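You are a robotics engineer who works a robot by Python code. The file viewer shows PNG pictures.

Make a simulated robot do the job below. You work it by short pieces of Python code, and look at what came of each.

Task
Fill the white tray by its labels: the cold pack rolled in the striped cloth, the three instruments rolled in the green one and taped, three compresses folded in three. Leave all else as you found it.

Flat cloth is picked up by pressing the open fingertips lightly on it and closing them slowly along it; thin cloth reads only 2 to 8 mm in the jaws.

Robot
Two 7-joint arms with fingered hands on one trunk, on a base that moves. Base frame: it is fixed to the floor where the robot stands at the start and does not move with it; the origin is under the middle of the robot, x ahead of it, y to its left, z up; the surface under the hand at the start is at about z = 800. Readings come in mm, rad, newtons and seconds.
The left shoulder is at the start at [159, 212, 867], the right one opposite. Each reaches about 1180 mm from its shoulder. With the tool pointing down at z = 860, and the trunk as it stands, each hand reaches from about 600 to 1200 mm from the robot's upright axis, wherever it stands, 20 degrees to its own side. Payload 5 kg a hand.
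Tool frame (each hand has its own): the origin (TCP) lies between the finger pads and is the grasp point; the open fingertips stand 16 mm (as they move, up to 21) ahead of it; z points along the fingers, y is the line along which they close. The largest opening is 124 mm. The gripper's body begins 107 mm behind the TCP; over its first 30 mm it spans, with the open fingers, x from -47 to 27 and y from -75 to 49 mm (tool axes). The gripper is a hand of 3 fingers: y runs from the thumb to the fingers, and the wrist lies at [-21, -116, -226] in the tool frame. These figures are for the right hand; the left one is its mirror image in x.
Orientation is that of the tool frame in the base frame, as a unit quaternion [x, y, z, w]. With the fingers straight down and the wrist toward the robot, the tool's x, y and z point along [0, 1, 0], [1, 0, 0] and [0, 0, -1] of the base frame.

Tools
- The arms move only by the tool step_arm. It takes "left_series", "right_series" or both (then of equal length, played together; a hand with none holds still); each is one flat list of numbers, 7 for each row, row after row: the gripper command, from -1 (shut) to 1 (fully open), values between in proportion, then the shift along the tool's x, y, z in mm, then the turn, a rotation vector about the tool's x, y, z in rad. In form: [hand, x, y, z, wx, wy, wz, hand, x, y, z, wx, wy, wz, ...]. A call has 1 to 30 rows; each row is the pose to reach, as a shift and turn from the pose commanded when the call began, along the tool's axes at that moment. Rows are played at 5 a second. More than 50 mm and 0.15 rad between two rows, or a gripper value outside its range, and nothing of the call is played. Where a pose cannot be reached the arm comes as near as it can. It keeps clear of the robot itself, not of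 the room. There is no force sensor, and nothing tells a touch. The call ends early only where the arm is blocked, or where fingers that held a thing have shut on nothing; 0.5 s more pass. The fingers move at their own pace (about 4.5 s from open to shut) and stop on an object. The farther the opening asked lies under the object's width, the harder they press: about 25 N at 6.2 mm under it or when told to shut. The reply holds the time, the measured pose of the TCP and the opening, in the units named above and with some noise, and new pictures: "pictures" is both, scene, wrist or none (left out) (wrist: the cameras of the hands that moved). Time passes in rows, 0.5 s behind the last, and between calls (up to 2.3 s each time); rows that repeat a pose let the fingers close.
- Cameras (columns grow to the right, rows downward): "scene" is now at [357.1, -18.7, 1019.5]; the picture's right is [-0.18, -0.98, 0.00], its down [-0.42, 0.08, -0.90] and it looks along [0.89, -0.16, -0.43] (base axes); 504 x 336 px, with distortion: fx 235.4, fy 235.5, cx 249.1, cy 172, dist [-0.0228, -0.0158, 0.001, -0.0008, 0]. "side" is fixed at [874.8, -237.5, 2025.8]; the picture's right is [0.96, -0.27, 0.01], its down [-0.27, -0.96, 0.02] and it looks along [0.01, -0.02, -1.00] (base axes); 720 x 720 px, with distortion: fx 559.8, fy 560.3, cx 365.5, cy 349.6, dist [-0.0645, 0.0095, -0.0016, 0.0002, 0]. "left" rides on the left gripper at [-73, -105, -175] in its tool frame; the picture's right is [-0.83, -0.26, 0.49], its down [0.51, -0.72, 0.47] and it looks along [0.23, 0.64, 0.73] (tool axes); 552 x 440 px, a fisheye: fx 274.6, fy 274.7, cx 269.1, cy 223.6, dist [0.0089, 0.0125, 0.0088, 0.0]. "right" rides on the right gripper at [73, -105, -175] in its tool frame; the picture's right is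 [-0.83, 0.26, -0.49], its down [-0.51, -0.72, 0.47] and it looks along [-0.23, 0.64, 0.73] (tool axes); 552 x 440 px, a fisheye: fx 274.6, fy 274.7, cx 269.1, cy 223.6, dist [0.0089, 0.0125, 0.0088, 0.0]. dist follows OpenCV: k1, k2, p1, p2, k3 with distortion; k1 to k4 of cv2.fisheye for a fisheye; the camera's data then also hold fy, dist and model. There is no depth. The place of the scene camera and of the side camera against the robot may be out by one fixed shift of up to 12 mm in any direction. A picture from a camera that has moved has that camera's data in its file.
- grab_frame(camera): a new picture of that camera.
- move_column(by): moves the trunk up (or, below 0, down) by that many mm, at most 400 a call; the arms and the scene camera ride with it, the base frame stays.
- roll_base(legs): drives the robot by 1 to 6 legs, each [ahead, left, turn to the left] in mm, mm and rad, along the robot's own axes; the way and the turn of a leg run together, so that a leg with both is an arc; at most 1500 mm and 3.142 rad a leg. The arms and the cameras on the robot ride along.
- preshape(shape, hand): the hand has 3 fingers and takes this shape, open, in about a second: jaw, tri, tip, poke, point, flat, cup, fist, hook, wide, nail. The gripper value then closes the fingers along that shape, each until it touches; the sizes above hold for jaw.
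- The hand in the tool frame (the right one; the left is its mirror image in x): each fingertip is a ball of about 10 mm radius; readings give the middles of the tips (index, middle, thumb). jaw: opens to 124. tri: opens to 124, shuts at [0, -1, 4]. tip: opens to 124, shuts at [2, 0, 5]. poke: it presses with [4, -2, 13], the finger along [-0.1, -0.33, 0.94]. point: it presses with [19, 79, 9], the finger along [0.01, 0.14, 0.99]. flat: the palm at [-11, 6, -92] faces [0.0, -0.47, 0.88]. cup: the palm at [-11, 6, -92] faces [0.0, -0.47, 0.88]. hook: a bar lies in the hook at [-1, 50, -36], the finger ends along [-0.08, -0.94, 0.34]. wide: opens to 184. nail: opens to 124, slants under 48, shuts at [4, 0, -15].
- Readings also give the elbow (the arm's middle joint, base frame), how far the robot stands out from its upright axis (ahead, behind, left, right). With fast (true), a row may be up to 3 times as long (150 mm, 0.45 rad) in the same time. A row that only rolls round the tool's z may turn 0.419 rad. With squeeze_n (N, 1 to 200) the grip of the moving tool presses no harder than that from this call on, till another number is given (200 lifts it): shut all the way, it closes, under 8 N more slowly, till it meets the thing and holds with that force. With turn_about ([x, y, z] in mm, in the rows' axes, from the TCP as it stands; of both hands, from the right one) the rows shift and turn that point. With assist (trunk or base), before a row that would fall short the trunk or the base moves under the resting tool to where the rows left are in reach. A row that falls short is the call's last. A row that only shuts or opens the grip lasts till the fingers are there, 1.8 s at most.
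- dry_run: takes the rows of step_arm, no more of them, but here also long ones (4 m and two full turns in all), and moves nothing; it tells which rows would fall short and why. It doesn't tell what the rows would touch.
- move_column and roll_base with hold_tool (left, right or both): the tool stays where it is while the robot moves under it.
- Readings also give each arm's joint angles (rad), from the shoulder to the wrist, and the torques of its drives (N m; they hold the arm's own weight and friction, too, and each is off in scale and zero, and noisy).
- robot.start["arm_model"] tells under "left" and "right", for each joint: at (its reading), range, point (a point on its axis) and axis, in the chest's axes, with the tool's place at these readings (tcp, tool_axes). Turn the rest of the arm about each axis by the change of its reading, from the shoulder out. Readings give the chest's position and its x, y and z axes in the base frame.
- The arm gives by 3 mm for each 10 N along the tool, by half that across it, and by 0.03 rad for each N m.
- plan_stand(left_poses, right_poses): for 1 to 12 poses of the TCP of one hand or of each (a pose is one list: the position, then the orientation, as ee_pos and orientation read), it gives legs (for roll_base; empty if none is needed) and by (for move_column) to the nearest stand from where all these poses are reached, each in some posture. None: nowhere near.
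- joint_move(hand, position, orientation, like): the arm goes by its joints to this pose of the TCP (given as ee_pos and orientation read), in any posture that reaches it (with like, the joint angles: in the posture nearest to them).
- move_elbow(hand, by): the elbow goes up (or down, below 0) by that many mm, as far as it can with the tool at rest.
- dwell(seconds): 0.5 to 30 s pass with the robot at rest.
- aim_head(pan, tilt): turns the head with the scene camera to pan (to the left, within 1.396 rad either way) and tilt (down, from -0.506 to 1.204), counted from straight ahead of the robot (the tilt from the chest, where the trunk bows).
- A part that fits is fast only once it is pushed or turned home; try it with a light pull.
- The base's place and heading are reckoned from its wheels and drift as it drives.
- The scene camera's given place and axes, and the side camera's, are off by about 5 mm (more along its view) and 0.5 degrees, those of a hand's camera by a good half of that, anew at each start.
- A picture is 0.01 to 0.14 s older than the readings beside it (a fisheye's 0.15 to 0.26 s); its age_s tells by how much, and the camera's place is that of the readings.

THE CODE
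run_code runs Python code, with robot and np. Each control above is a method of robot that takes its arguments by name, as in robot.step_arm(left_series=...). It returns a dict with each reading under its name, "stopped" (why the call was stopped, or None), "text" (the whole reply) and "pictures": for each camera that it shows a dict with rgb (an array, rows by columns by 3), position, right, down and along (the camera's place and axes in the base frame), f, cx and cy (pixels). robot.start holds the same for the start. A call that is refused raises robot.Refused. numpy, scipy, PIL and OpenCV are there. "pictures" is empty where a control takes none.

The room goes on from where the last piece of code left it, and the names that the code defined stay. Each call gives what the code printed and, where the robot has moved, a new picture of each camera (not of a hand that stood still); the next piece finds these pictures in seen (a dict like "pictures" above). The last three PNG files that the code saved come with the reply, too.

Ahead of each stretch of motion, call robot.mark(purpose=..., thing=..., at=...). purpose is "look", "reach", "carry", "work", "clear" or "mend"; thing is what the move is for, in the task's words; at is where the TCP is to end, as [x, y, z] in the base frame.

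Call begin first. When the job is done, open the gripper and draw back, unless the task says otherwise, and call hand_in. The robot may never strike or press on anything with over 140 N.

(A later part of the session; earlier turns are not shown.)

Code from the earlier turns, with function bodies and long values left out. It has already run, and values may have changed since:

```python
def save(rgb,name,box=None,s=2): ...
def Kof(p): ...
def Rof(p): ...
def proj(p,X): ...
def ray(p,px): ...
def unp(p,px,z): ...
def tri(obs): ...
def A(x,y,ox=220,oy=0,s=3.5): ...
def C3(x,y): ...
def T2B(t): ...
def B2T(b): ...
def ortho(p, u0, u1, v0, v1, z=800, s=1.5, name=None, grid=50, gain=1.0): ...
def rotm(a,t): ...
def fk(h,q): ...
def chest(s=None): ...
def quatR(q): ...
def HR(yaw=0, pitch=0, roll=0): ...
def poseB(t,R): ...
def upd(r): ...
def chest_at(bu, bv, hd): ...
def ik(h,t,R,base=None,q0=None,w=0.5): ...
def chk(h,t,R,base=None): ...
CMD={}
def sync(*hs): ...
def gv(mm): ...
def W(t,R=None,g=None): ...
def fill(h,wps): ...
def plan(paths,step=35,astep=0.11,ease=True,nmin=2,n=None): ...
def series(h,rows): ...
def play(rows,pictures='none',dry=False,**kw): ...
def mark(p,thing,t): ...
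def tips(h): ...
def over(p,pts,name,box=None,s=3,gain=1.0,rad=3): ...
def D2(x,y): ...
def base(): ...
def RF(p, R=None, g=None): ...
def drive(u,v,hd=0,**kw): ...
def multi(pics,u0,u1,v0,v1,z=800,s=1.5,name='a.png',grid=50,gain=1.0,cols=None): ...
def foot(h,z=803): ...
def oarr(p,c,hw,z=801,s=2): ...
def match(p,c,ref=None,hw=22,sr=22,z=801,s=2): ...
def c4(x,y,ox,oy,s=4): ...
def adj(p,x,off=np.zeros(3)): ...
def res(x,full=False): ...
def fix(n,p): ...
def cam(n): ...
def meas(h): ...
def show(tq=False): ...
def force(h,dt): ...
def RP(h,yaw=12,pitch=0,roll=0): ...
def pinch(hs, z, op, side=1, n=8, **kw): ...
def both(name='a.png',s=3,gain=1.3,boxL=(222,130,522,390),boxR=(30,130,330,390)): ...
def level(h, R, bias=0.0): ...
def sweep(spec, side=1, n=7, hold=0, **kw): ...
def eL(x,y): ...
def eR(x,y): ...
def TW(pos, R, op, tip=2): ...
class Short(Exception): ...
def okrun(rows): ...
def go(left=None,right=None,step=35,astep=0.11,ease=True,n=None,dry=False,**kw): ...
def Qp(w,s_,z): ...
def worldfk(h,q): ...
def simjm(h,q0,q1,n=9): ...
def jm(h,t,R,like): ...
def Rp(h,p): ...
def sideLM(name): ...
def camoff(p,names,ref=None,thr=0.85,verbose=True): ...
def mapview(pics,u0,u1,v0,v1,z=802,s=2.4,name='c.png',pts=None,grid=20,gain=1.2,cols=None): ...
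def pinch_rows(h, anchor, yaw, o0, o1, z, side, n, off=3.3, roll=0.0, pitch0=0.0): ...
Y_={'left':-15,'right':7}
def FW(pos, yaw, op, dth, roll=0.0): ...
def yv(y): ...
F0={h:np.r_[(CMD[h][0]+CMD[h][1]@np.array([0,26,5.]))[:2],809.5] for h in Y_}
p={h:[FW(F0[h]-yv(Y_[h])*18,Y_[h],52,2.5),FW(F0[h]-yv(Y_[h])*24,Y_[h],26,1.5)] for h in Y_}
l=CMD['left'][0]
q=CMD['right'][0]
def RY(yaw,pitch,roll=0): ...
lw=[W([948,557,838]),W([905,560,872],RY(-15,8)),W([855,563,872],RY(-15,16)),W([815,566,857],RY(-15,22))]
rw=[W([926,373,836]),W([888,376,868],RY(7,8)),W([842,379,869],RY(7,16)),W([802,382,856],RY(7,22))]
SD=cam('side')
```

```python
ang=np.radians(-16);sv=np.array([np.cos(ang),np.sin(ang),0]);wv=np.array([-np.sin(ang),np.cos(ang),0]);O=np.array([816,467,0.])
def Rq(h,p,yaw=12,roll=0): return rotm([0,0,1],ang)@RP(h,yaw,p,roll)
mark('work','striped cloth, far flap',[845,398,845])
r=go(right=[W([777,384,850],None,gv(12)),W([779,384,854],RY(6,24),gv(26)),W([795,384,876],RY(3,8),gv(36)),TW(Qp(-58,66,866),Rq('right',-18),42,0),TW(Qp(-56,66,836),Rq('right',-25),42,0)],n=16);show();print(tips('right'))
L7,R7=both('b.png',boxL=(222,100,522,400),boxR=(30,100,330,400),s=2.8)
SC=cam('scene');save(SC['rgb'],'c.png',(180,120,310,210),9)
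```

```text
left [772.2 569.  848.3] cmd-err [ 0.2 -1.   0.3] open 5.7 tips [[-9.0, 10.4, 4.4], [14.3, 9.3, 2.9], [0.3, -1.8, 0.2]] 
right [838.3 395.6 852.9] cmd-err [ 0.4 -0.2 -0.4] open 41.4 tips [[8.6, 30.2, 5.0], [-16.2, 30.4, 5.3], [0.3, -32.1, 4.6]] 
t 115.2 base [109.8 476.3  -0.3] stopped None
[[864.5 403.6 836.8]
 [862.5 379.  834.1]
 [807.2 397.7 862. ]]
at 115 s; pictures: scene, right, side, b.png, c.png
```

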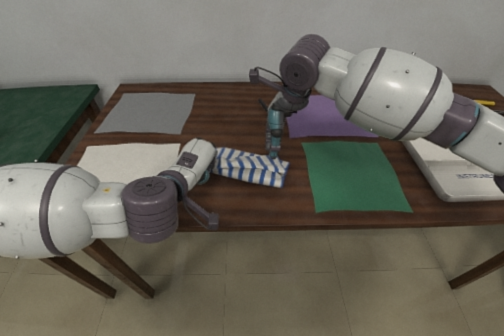

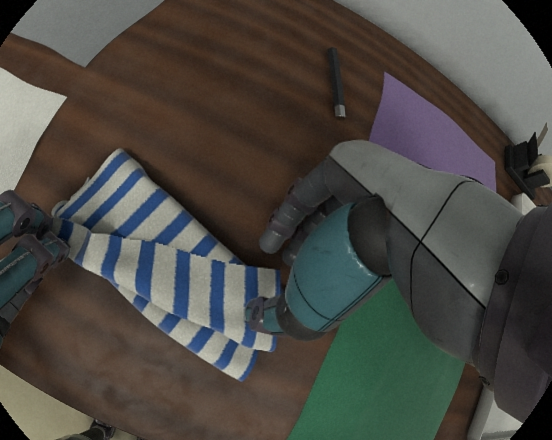

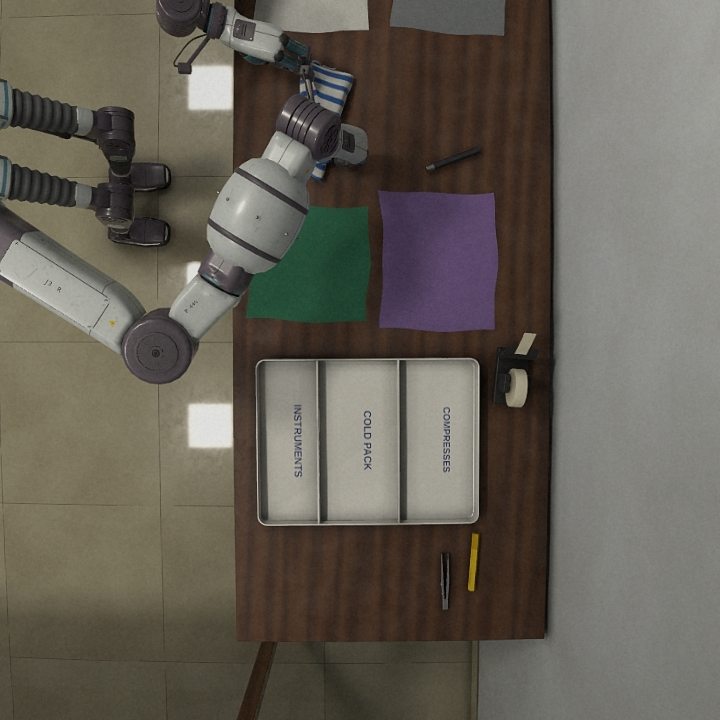

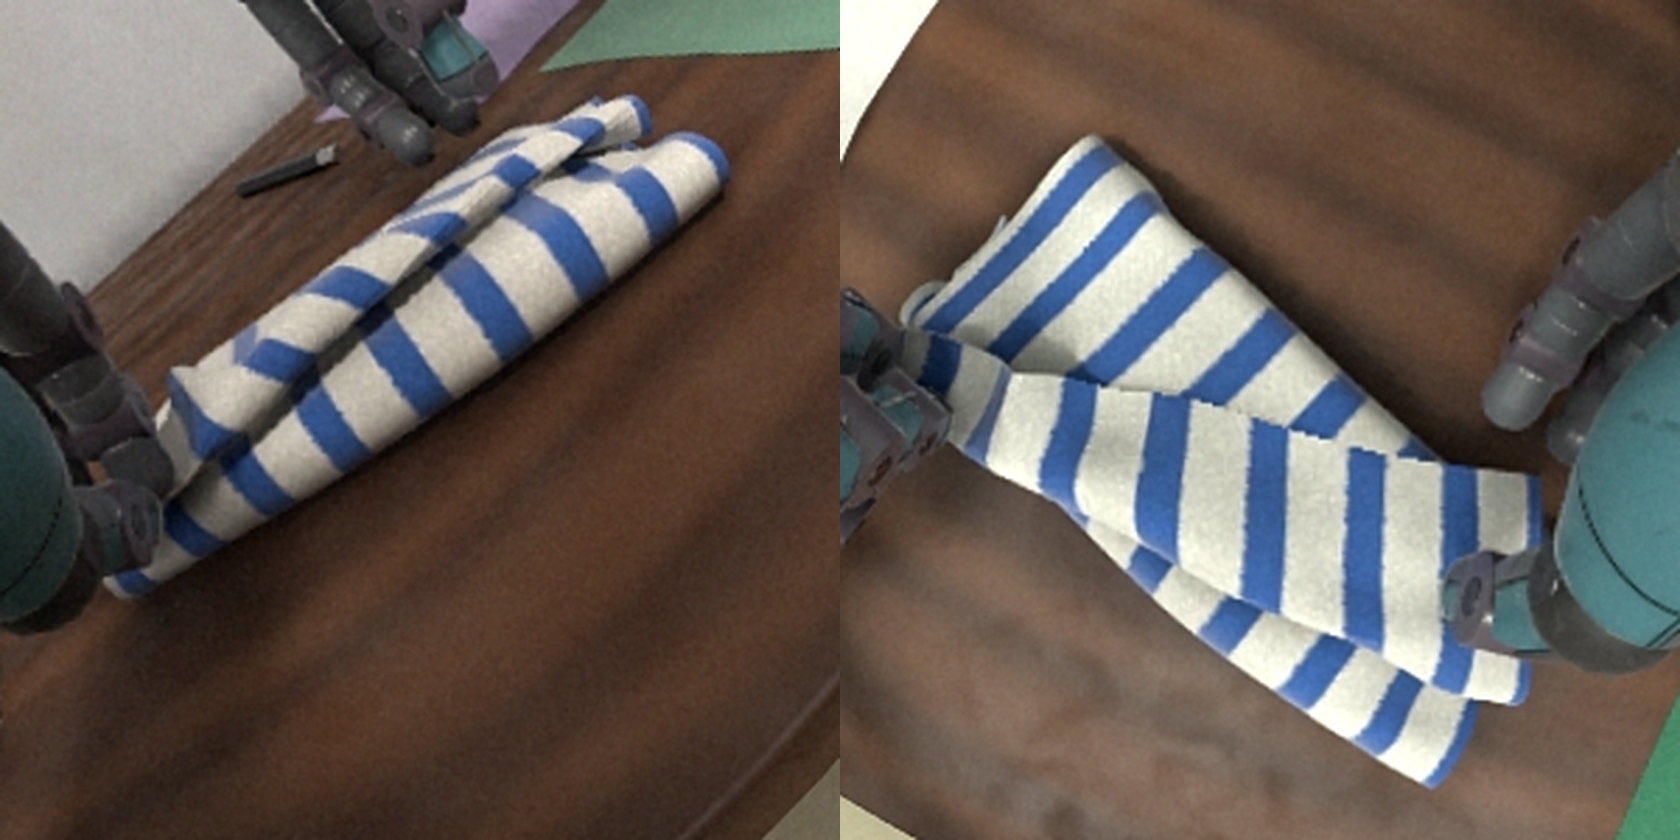

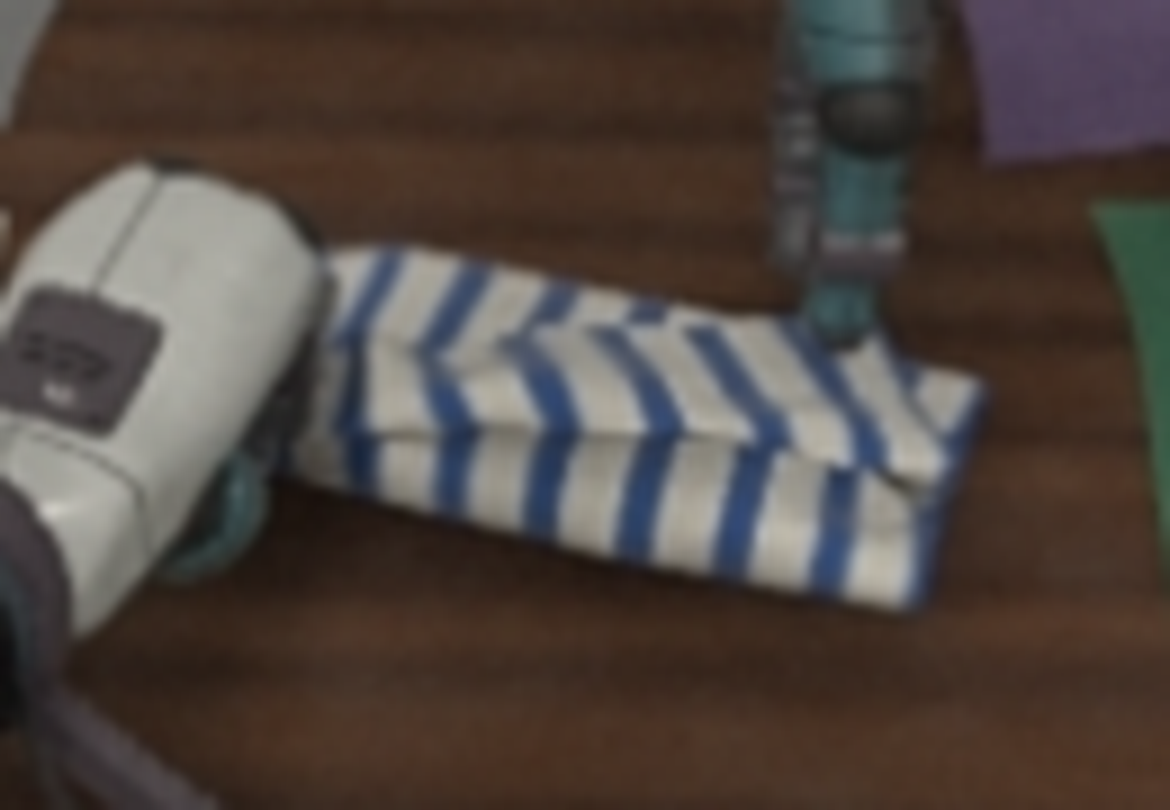

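```python
def eR(x,y): return c4(x-840,y,30,100,2.8)
def eL(x,y): return c4(x,y,222,100,2.8)
for a,b in[((792,322),(1461,463)),((700,326),(1368,450)),((612,326),(1270,422)),((520,335),(1172,395))]:
    X,e=tri([(SC,c4(*a,180,120,9)),(R7,eR(*b))]);print(B2T(X),e)
mapview([R7],730,920,320,620,z=835,s=3,pts=tips('right'))
R_=Rq('right',-27)
r=go(right=[TW([858,393,824],R_,42,0),TW([846,395,824],R_,42,0),TW([843,396,838],R_,42,0),TW([834,399,851],R_,42,0),TW([818,403,855],R_,42,0)],step=7);show();print(tips('right'))
L7,R7=both('b.png',boxL=(222,100,522,400),boxR=(30,100,330,400),s=2.8)
```

```text
[841.9 405.6 823.5] [array([-1. ,  0.2]), array([3.3, 1.1])]
[833.4 435.4 831.1] [array([-0.8,  0. ]), array([2.6, 1.1])]
[828.7 464.3 836.8] [array([-1.1, -0.1]), array([3.4, 1.9])]
[823.5 493.3 839. ] [array([-1.2, -0.3]), array([3.4, 2.3])]
left [772.2 569.  848.2] cmd-err [ 0.2 -1.   0.2] open 5.7 tips [[-9.0, 10.4, 4.4], [14.3, 9.3, 2.9], [0.3, -1.8, 0.2]] 
right [792.7 402.9 873. ] cmd-err [ 0.3 -0.7 -0.2] open 41.4 tips [[8.6, 30.2, 5.0], [-16.2, 30.4, 5.3], [0.3, -32.1, 4.6]] 
t 117.9 base [109.8 476.3  -0.3] stopped None
[[818.3 411.  856.1]
 [816.2 386.4 853.2]
 [762.  404.9 883.2]]
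at 118 s; pictures: scene, right, side, c.png, b.png
```

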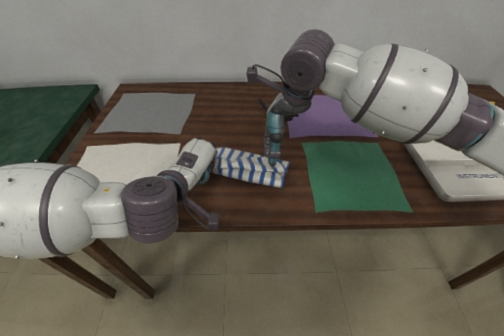

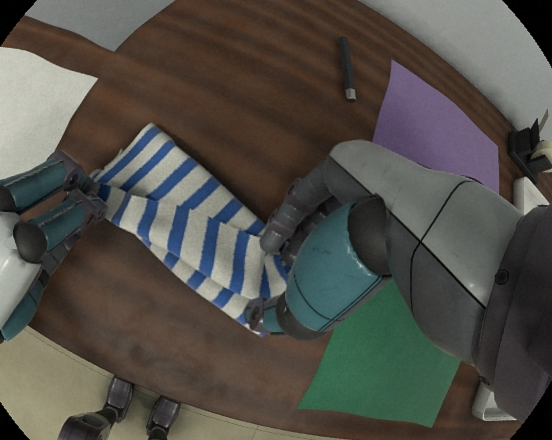

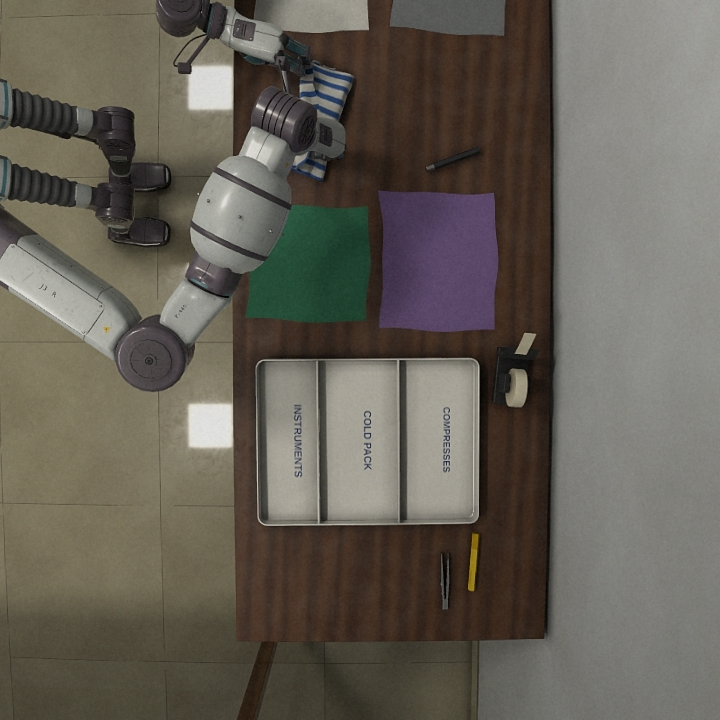

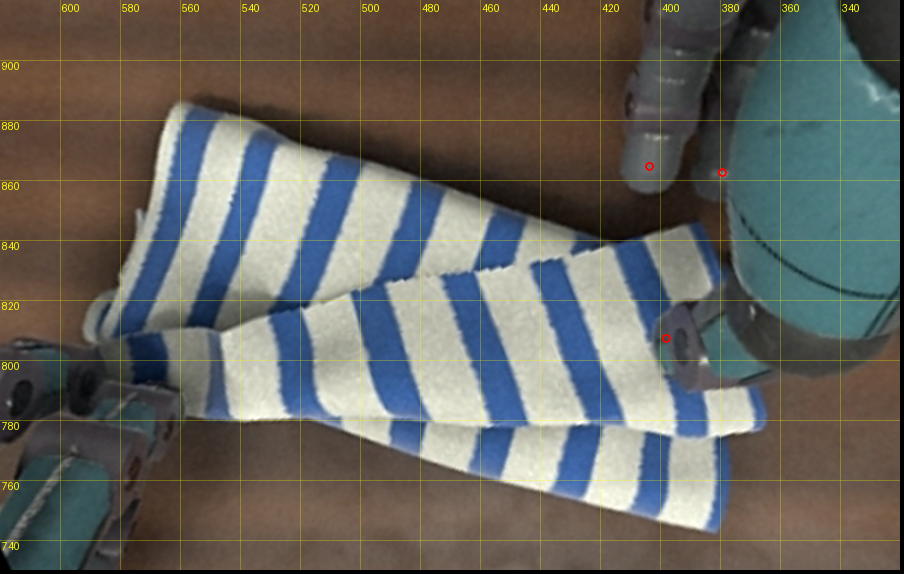

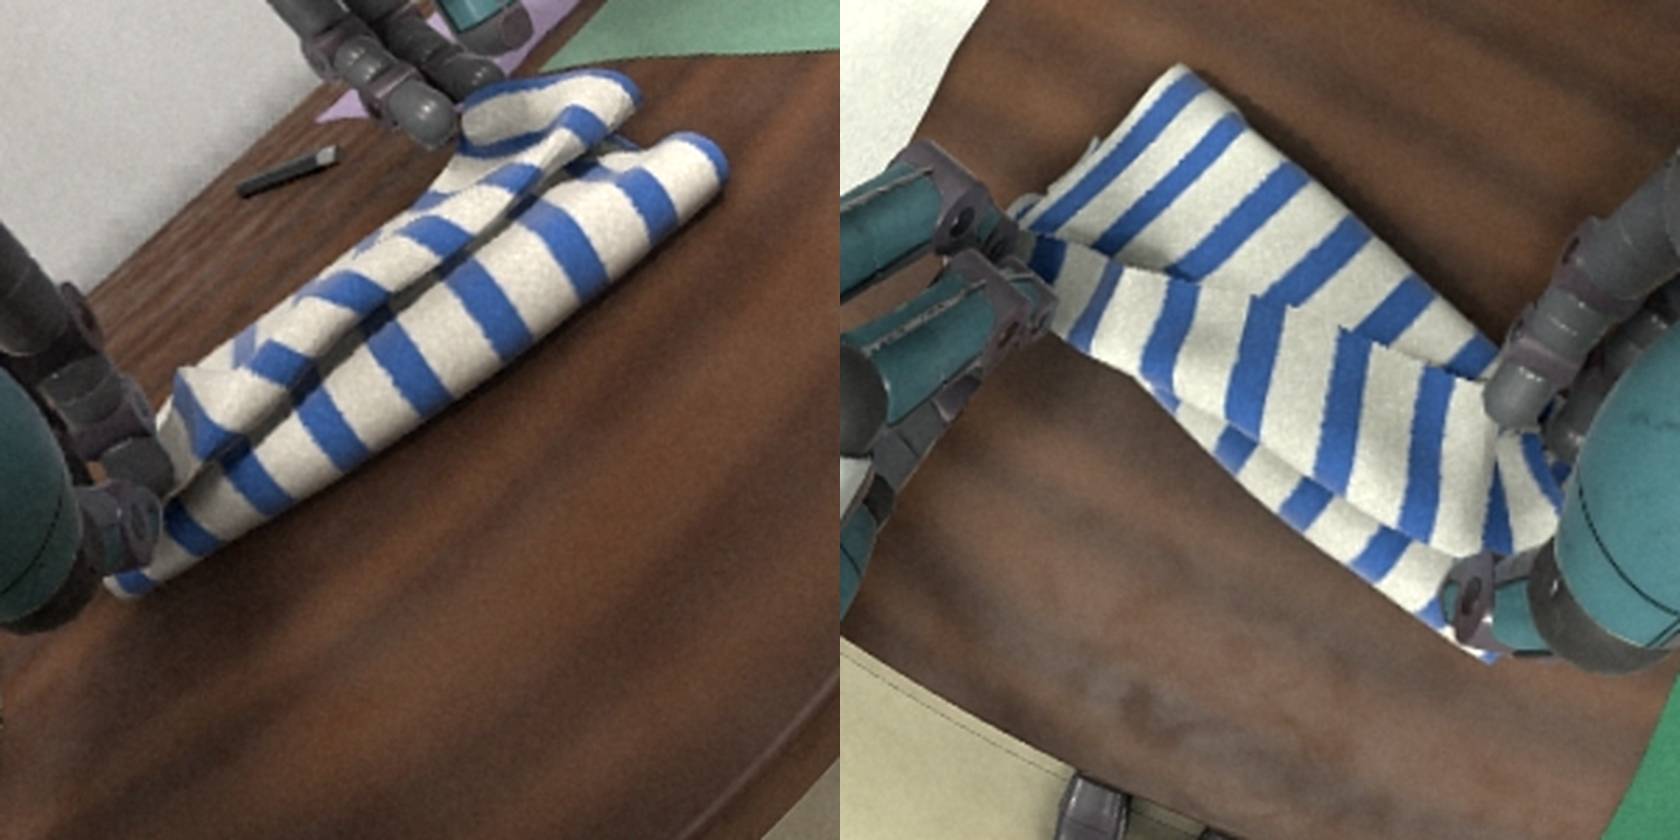

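```python
r=go(right=[TW([814,398,854],Rq('right',-20),22,0),TW([810,394,854],Rq('right',-12),0,0),TW([810,394,854],Rq('right',-12),0,0)],n=10,ease=False);show()
L7,R7=both('a.png',boxL=(222,100,522,400),boxR=(30,100,330,400),s=2.8)
```

```text
left [772.2 569.1 848.2] cmd-err [ 0.2 -0.9  0.2] open 5.7 tips [[-9.0, 10.4, 4.4], [14.3, 9.3, 2.9], [0.3, -1.8, 0.2]] 
right [802.3 393.8 860.8] cmd-err [ 1.  -0.5 -0.1] open 0.0 tips [[8.8, 6.7, 6.4], [-16.3, 5.5, 3.7], [-0.5, -8.8, 3.8]] 
t 120.4 base [109.8 476.3  -0.3] stopped None
at 121 s; pictures: scene, right, side, a.png
```

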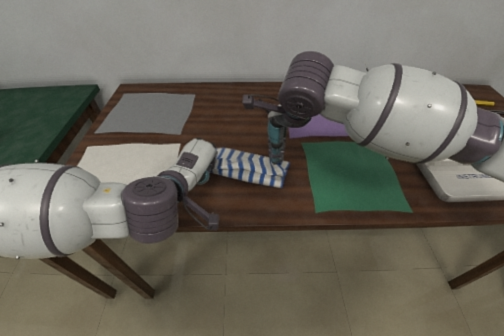

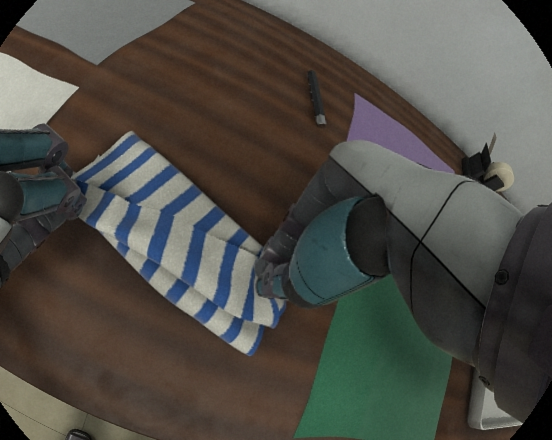

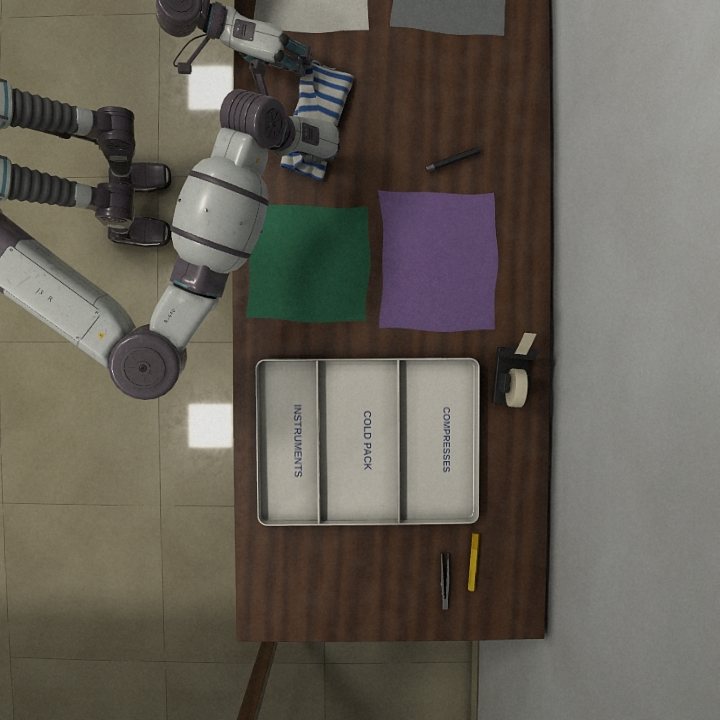

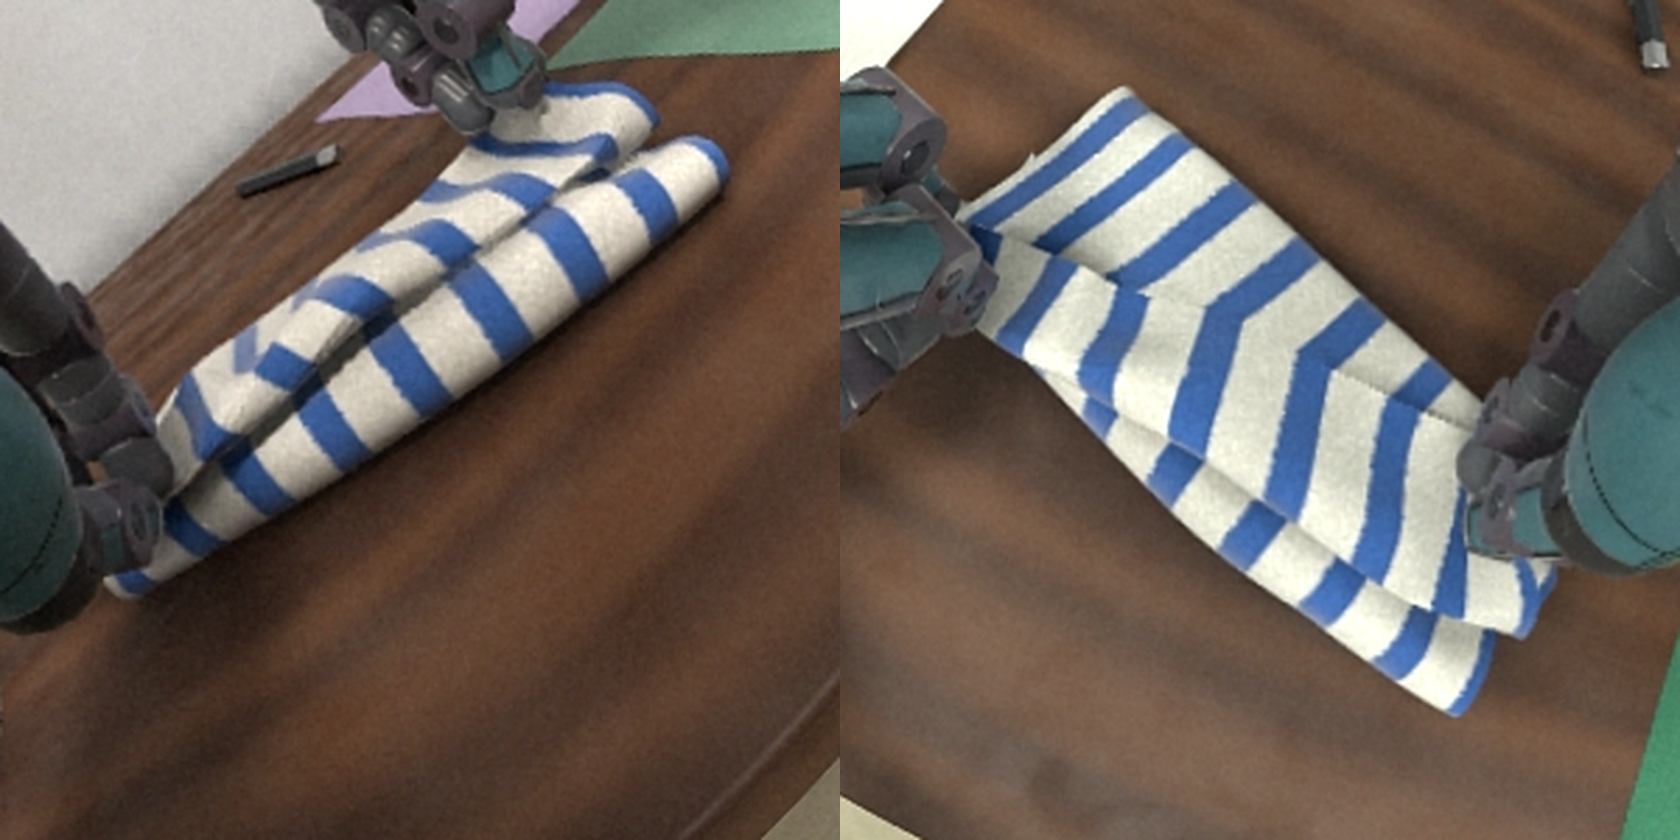

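```python
mapview([R7],730,920,320,620,z=838,s=3,pts=tips('right'))
ang=np.radians(-18);sv=np.array([np.cos(ang),np.sin(ang),0]);wv=np.array([-np.sin(ang),np.cos(ang),0]);O=np.array([812,462,0.])
mark('mend','striped cloth, far flap',[810,440,865])
R_=Rq('right',-27,10)
r=go(right=[TW([826,400,866],Rq('right',-18,10),20,0),TW(Qp(-18,40,862),R_,42,0),TW(Qp(-16,36,847),R_,42,0)],n=9);show();print(tips('right'))
L7,R7=both('a.png',boxL=(222,100,522,400),boxR=(30,100,330,400),s=2.8)
```

```text
left [772.2 569.  848.3] cmd-err [ 0.2 -1.   0.3] open 5.7 tips [[-9.0, 10.4, 4.4], [14.3, 9.3, 2.9], [0.3, -1.8, 0.2]] 
right [816.1 437.8 864.9] cmd-err [ 0.2 -0.4 -0.4] open 37.6 tips [[8.9, 30.4, 5.2], [-16.4, 30.2, 4.9], [-1.0, -31.4, 4.3]] 
t 123.5 base [109.8 476.3  -0.3] stopped None
[[842.4 444.2 847.6]
 [838.5 419.3 845.9]
 [786.1 440.6 874.9]]
at 123 s; pictures: scene, right, side, c.png, a.png
```

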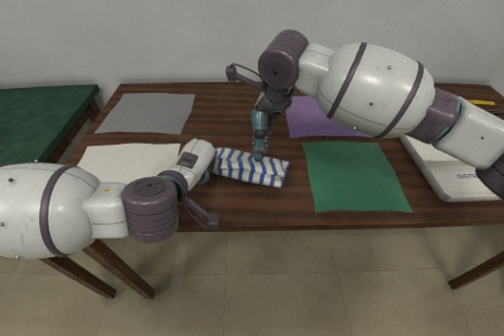

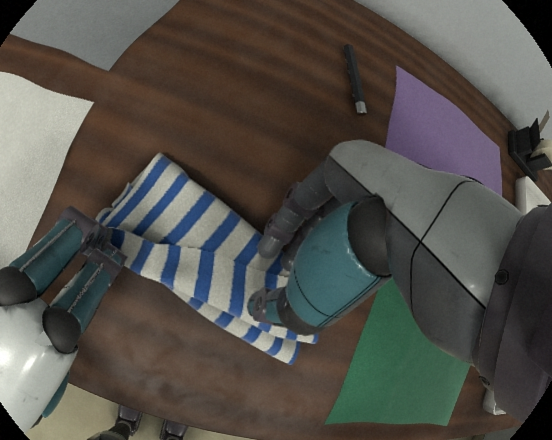

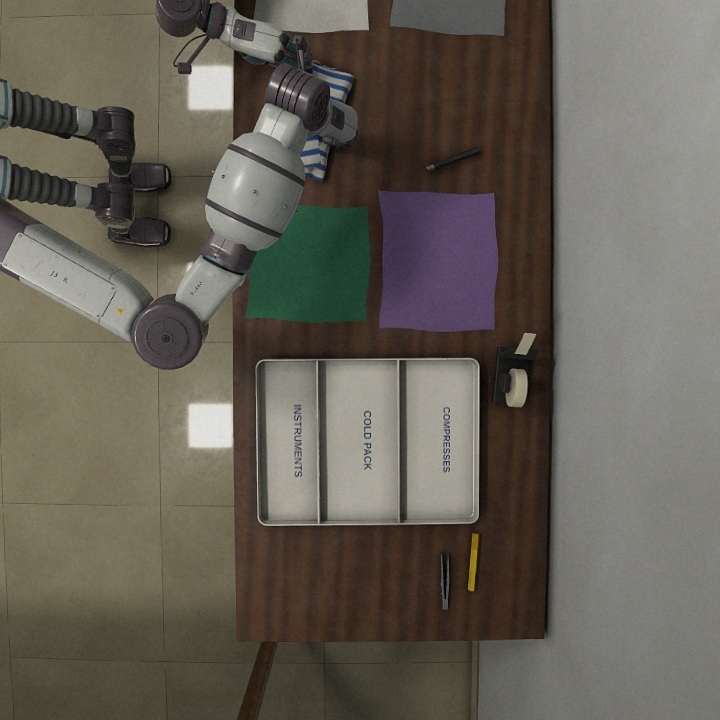

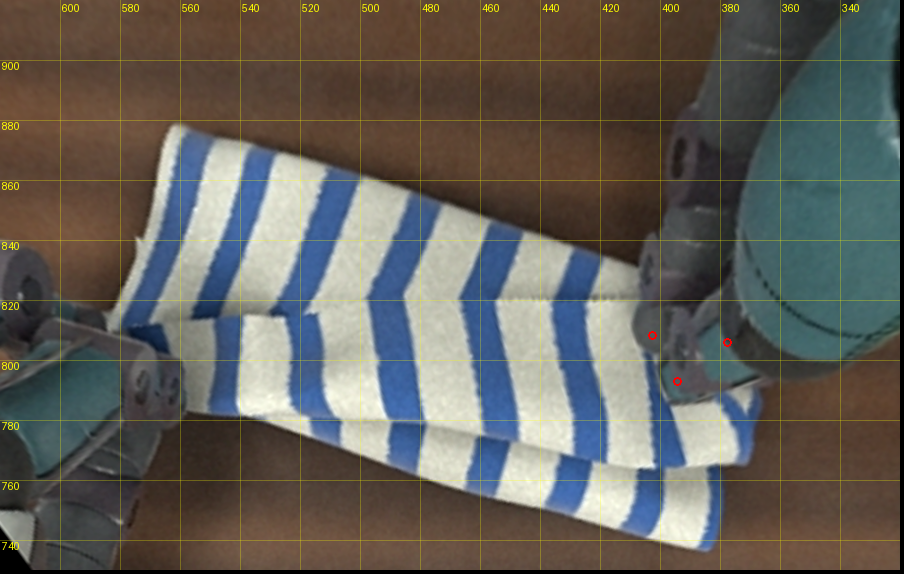

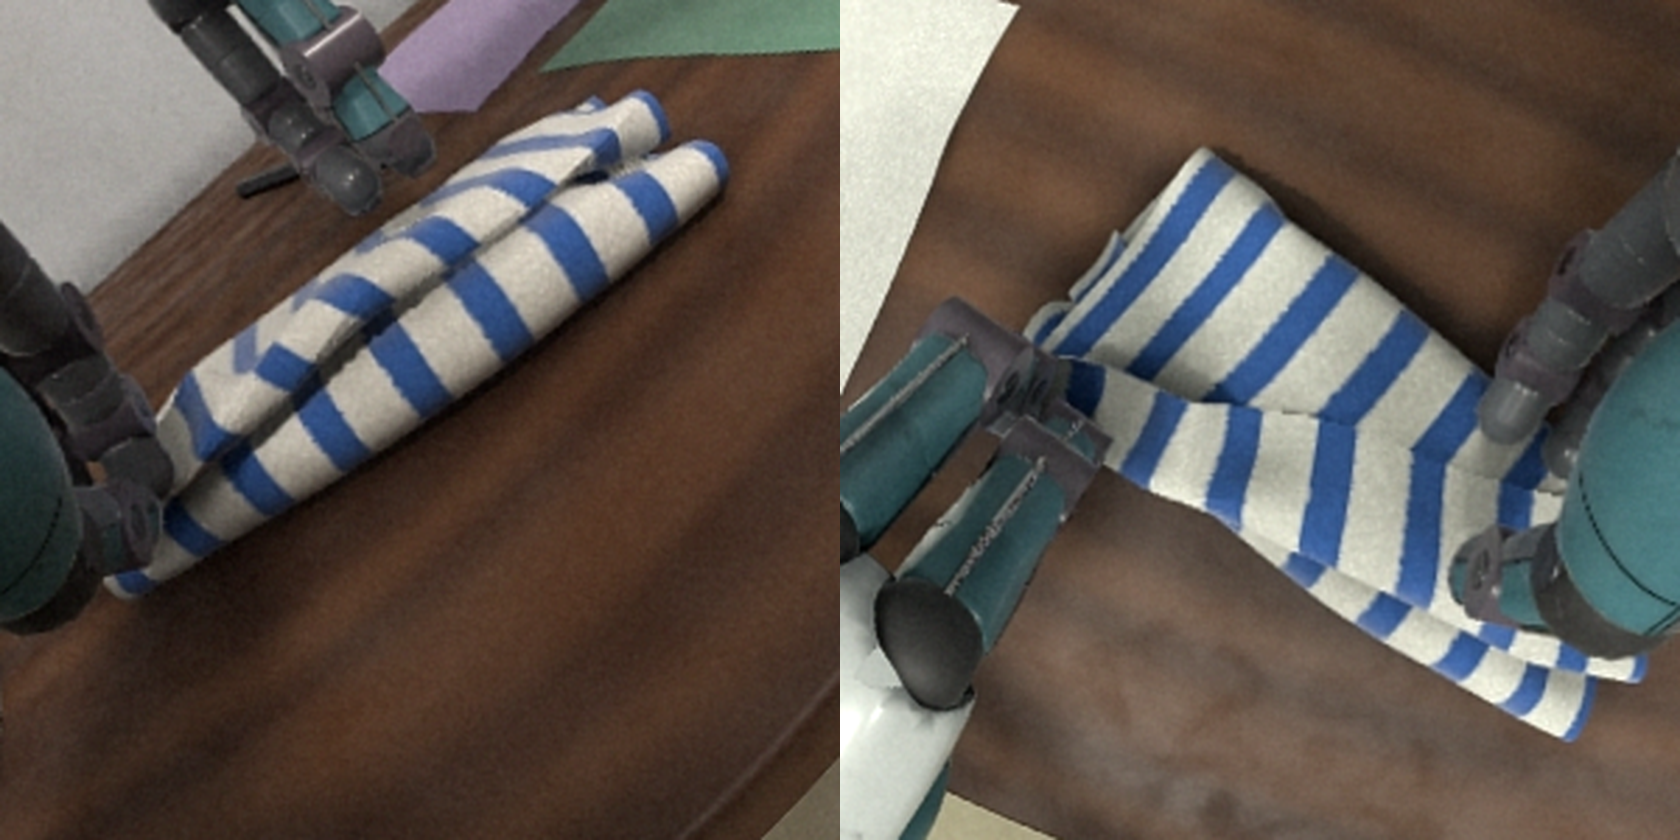

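```python
mark('work','striped cloth, far flap',[745,462,865])
R_=Rq('right',-27,10)
r=go(right=[TW(Qp(-16,24,844.5),R_,42,0),TW(Qp(-16,0,845),R_,42,0),TW(Qp(-16,-22,846),R_,42,0)],step=8);show();print(tips('right'))
L7,R7=both('a.png',boxL=(222,100,522,400),boxR=(30,100,330,400),s=2.8)
```

```text
left [772.2 569.  848.3] cmd-err [ 0.2 -1.   0.3] open 5.7 tips [[-9.0, 10.4, 4.4], [14.3, 9.3, 2.9], [0.3, -1.8, 0.2]] 
right [760.9 456.1 864.8] cmd-err [ 0.1 -0.   0.5] open 40.7 tips [[9.1, 31.3, 4.8], [-16.0, 30.3, 4.6], [-0.9, -31.7, 4.5]] 
t 125.7 base [109.8 476.3  -0.3] stopped None
[[788.1 462.6 847.3]
 [783.4 437.9 845.9]
 [730.6 459.1 874.9]]
at 126 s; pictures: scene, right, side, a.png
```

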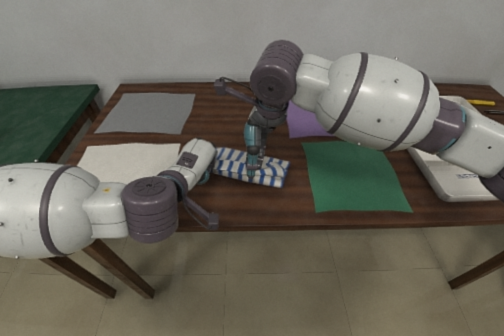

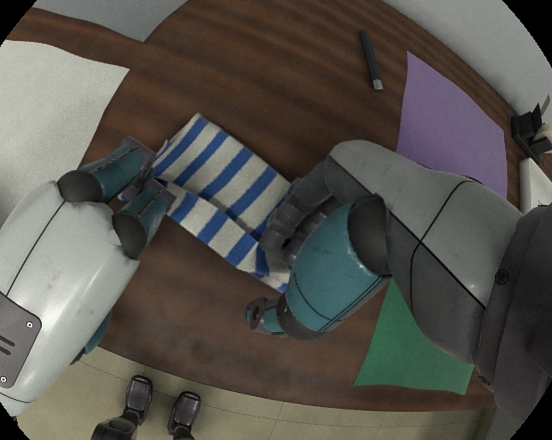

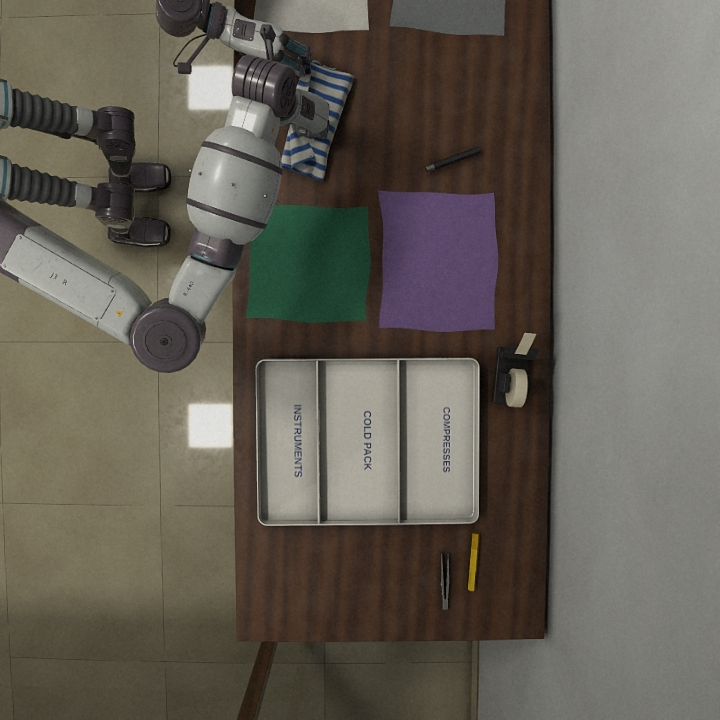

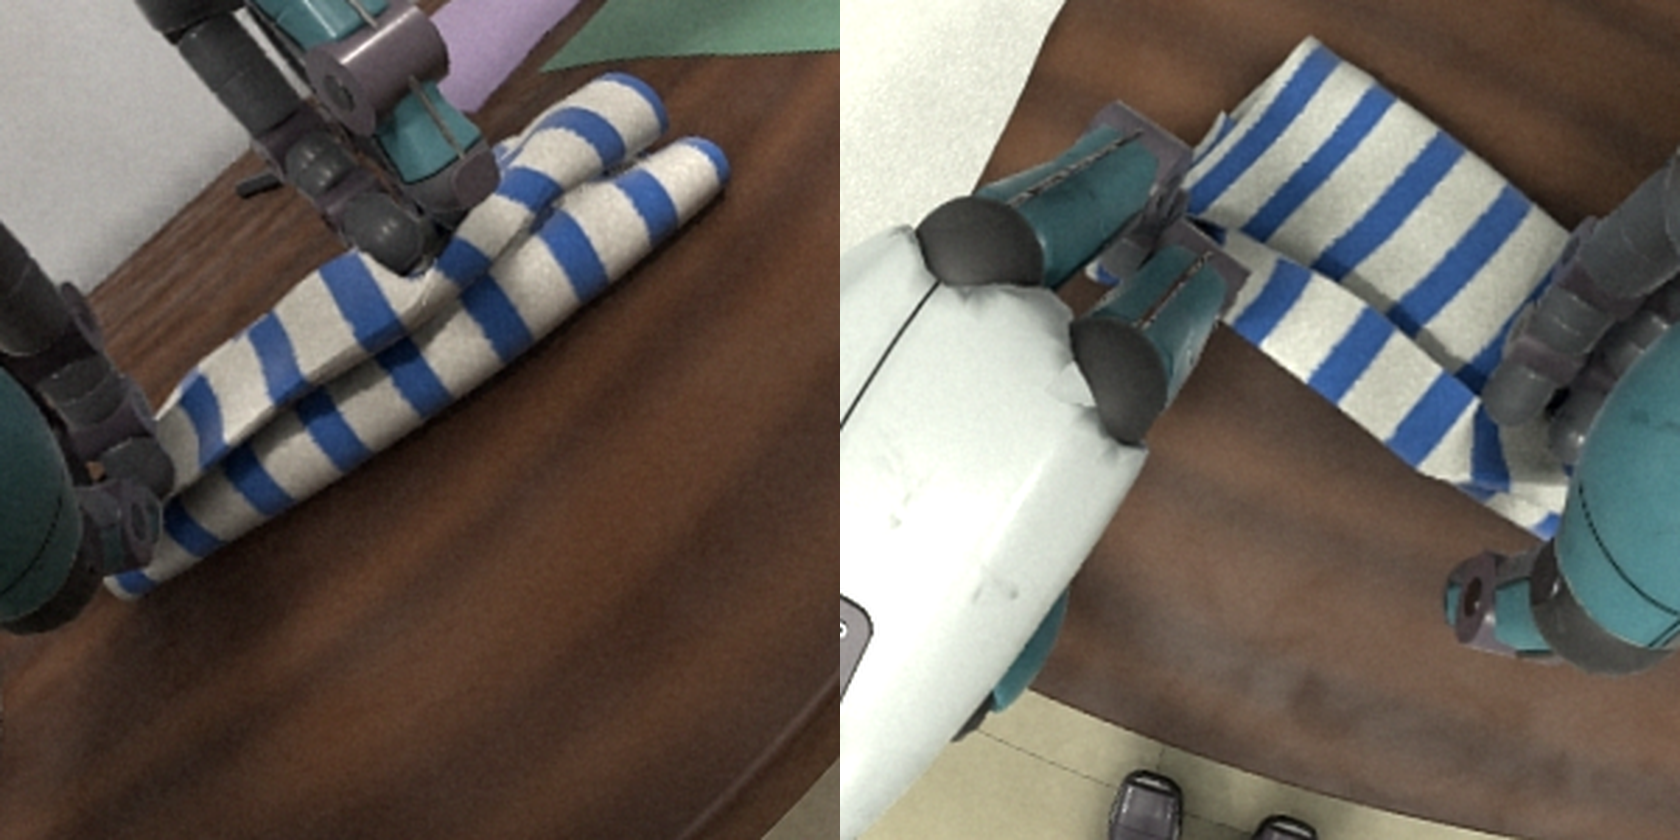

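```python
mark('work','striped cloth, far flap',[712,465,840])
rw=[TW(Qp(-20,-42,845),Rq('right',-20,12),42,0),TW(Qp(-24,-58,838),Rq('right',-10,14),42,0),TW(Qp(-28,-70,829),Rq('right',-2,16),42,0),TW(Qp(-30,-86,826),Rq('right',0,16),42,0)]
lw=[W([771,571,846]),W([771,573,840]),W([772,575,832]),W([772,577,824])]
r=go(right=rw,left=lw,step=8);show();print(tips('right'))
L7,R7=both('a.png',boxL=(222,100,522,400),boxR=(30,100,330,400),s=2.8)
SD=cam('side');ortho(SD,680,920,330,660,z=825,s=3,name='b.png',gain=1.4,grid=20)
```

```text
STOP stopped in row 12 (left hand): the held thing left the tool; the commanded pose is now the measured one t: 128.5
left_ee_pos: [896.0, 348.6, 822.9]
left_orientation: [0.834, 0.478, 0.192, 0.197]
left_opening: 0.0
left_shape: jaw
left_fingertips: [[-7.7, 8.3, 6.2], [15.2, 4.2, 4.9], [0.2, -7.6, 3.9]]
left_joint angles: [1.719, 0.935, -1.721, 2.321, -0.161, -1.239, 1.485]
left_joint torques: [28.75, 5.96, 13.75, 7.02, -1.53, 0.0, -0.02]
left_elbow: [741.0, 885.9, 1049.9]
right_ee_pos: [786.7, 252.0, 831.2]
right_orientation: [0.807, 0.591, 0.003, -0.002]
right_opening: 40.7
right_shape: jaw
right_fingertips: [[9.1, 31.3, 4.8], [-16.0, 30.3, 4.6], [-0.9, -31.7, 4.5]]
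right_joint angles: [1.721, 0.675, -1.471, 2.314, 0.59, -1.684, 1.574]
right_joint torques: [31.36, 3.89, 16.58, 4.0, -1.03, -0.11, -0.29]
right_elbow: [533.0, -156.0, 1026.0]
left joints allow a turn about the tool's z of: [1.396, -0.873]
right joints allow a turn about the tool's z of: [1.222, -4.538]
trunk travel left (down, up): [-371.0, 193.0]
robot x, y, heading: [233.1, 429.6, -0.275]
stands out: [700.0, 280.0, 660.0, 560.0]
chest position: [294.7, 412.9, 1187.1]
chest axes: [[0.8215, -0.2297, -0.5219], [0.2692, 0.9631, -0.0001], [0.5026, -0.1405, 0.853]]
head pan, tilt: [0.002, 0.848]
stopped in row 12 (left hand): the held thing left the tool; the commanded pose is now the measured one
left [772.1 576.  824.5] cmd-err [0. 0. 0.] open 0.0 tips [[-7.7, 8.3, 6.2], [15.2, 4.2, 4.9], [0.2, -7.6, 3.9]] 
right [690.4 461.  830.6] cmd-err [0. 0. 0.] open 40.7 tips [[9.1, 31.3, 4.8], [-16.0, 30.3, 4.6], [-0.9, -31.7, 4.5]] 
t 128.5 base [109.8 476.3  -0.3] stopped stopped in row 12 (left hand): the held thing left the tool; the commanded pose is now the measured one
Traceback (most recent call last):
  File "code54", line 5, in <module>
    r=go(right=rw,left=lw,step=8);show();print(tips('right'))
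  File "code36", line 13, in go
    if r['stopped']: show();raise Short(r['stopped'])
                            ^^^^^^^^^^^^^^^^^^^^^^^^^
Short: stopped in row 12 (left hand): the held thing left the tool; the commanded pose is now the measured one
at 129 s; pictures: scene, right, left, side
```

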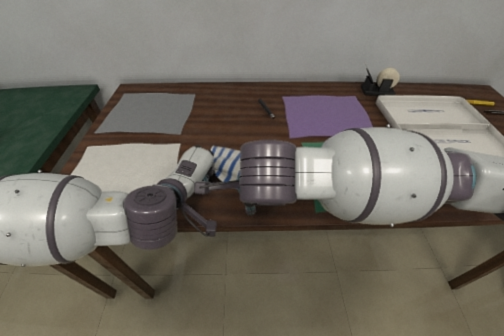

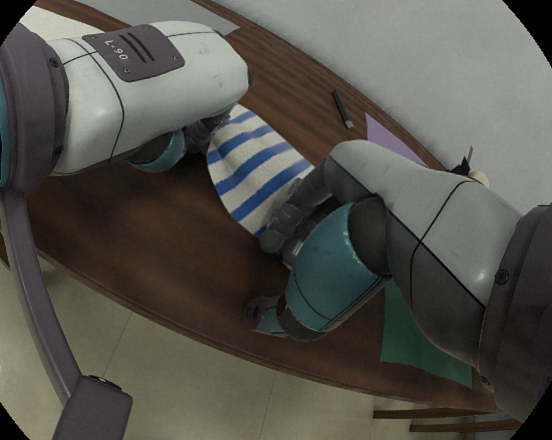

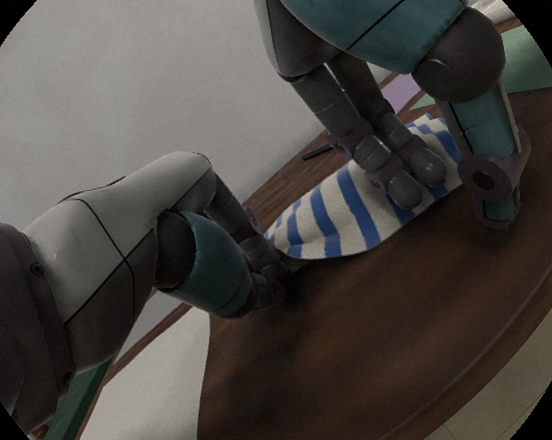

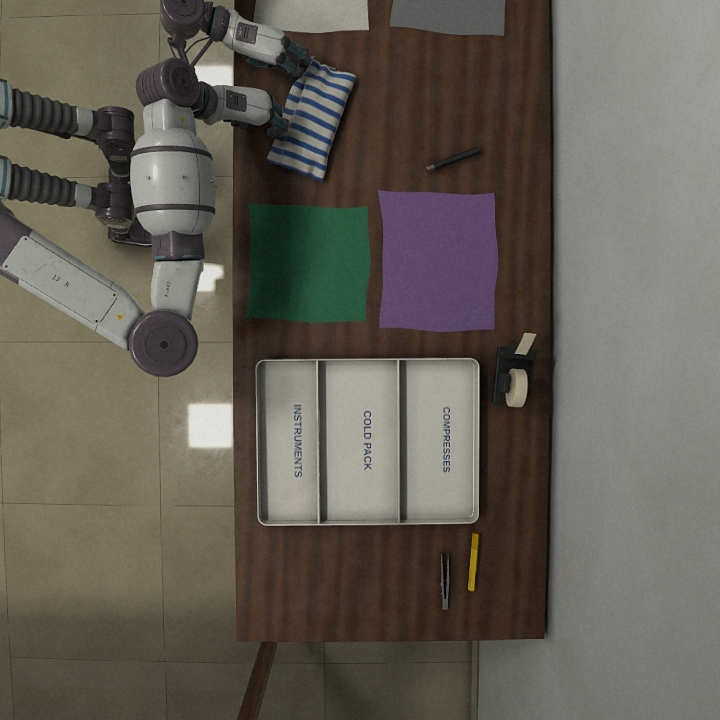

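```python
ang=np.radians(-18);sv=np.array([np.cos(ang),np.sin(ang),0]);wv=np.array([-np.sin(ang),np.cos(ang),0]);O=np.array([808,462,0.])
mark('reach','cold pack roll',[806,463,890])
rw=[W([684,463,850],None,gv(52)),W([720,463,895],HR(-8),gv(80)),W([804,463,890],HR(-18),gv(118))]
lw=[W([755,590,835],None,gv(10)),W([735,640,880],RY(-15,20),gv(25)),W([720,700,930],RY(-18,5),gv(40))]
r=go(right=rw,left=lw,n=15);show()
L7,R7=both('a.png',boxL=(250,20,550,320),boxR=(70,130,370,430),s=2.8)
SD=cam('side');SC=cam('scene');mapview([L7,R7,SD,SC],690,910,320,620,z=830,s=2.6,cols=2,pts=tips('right'))
```

```text
left [719.7 699.3 930.3] cmd-err [-0.3 -0.7  0.3] open 38.4 tips [[-9.3, 28.9, 5.3], [14.5, 29.4, 4.5], [-0.4, -30.5, 4.7]] 
right [803.4 463.  889.7] cmd-err [-0.6  0.  -0.3] open 107.9 tips [[8.6, 63.6, 5.1], [-16.1, 63.3, 5.1], [0.1, -64.1, 4.1]] 
t 133.0 base [109.8 476.3  -0.3] stopped None
at 133 s; pictures: scene, right, left, side, a.png, c.png
```

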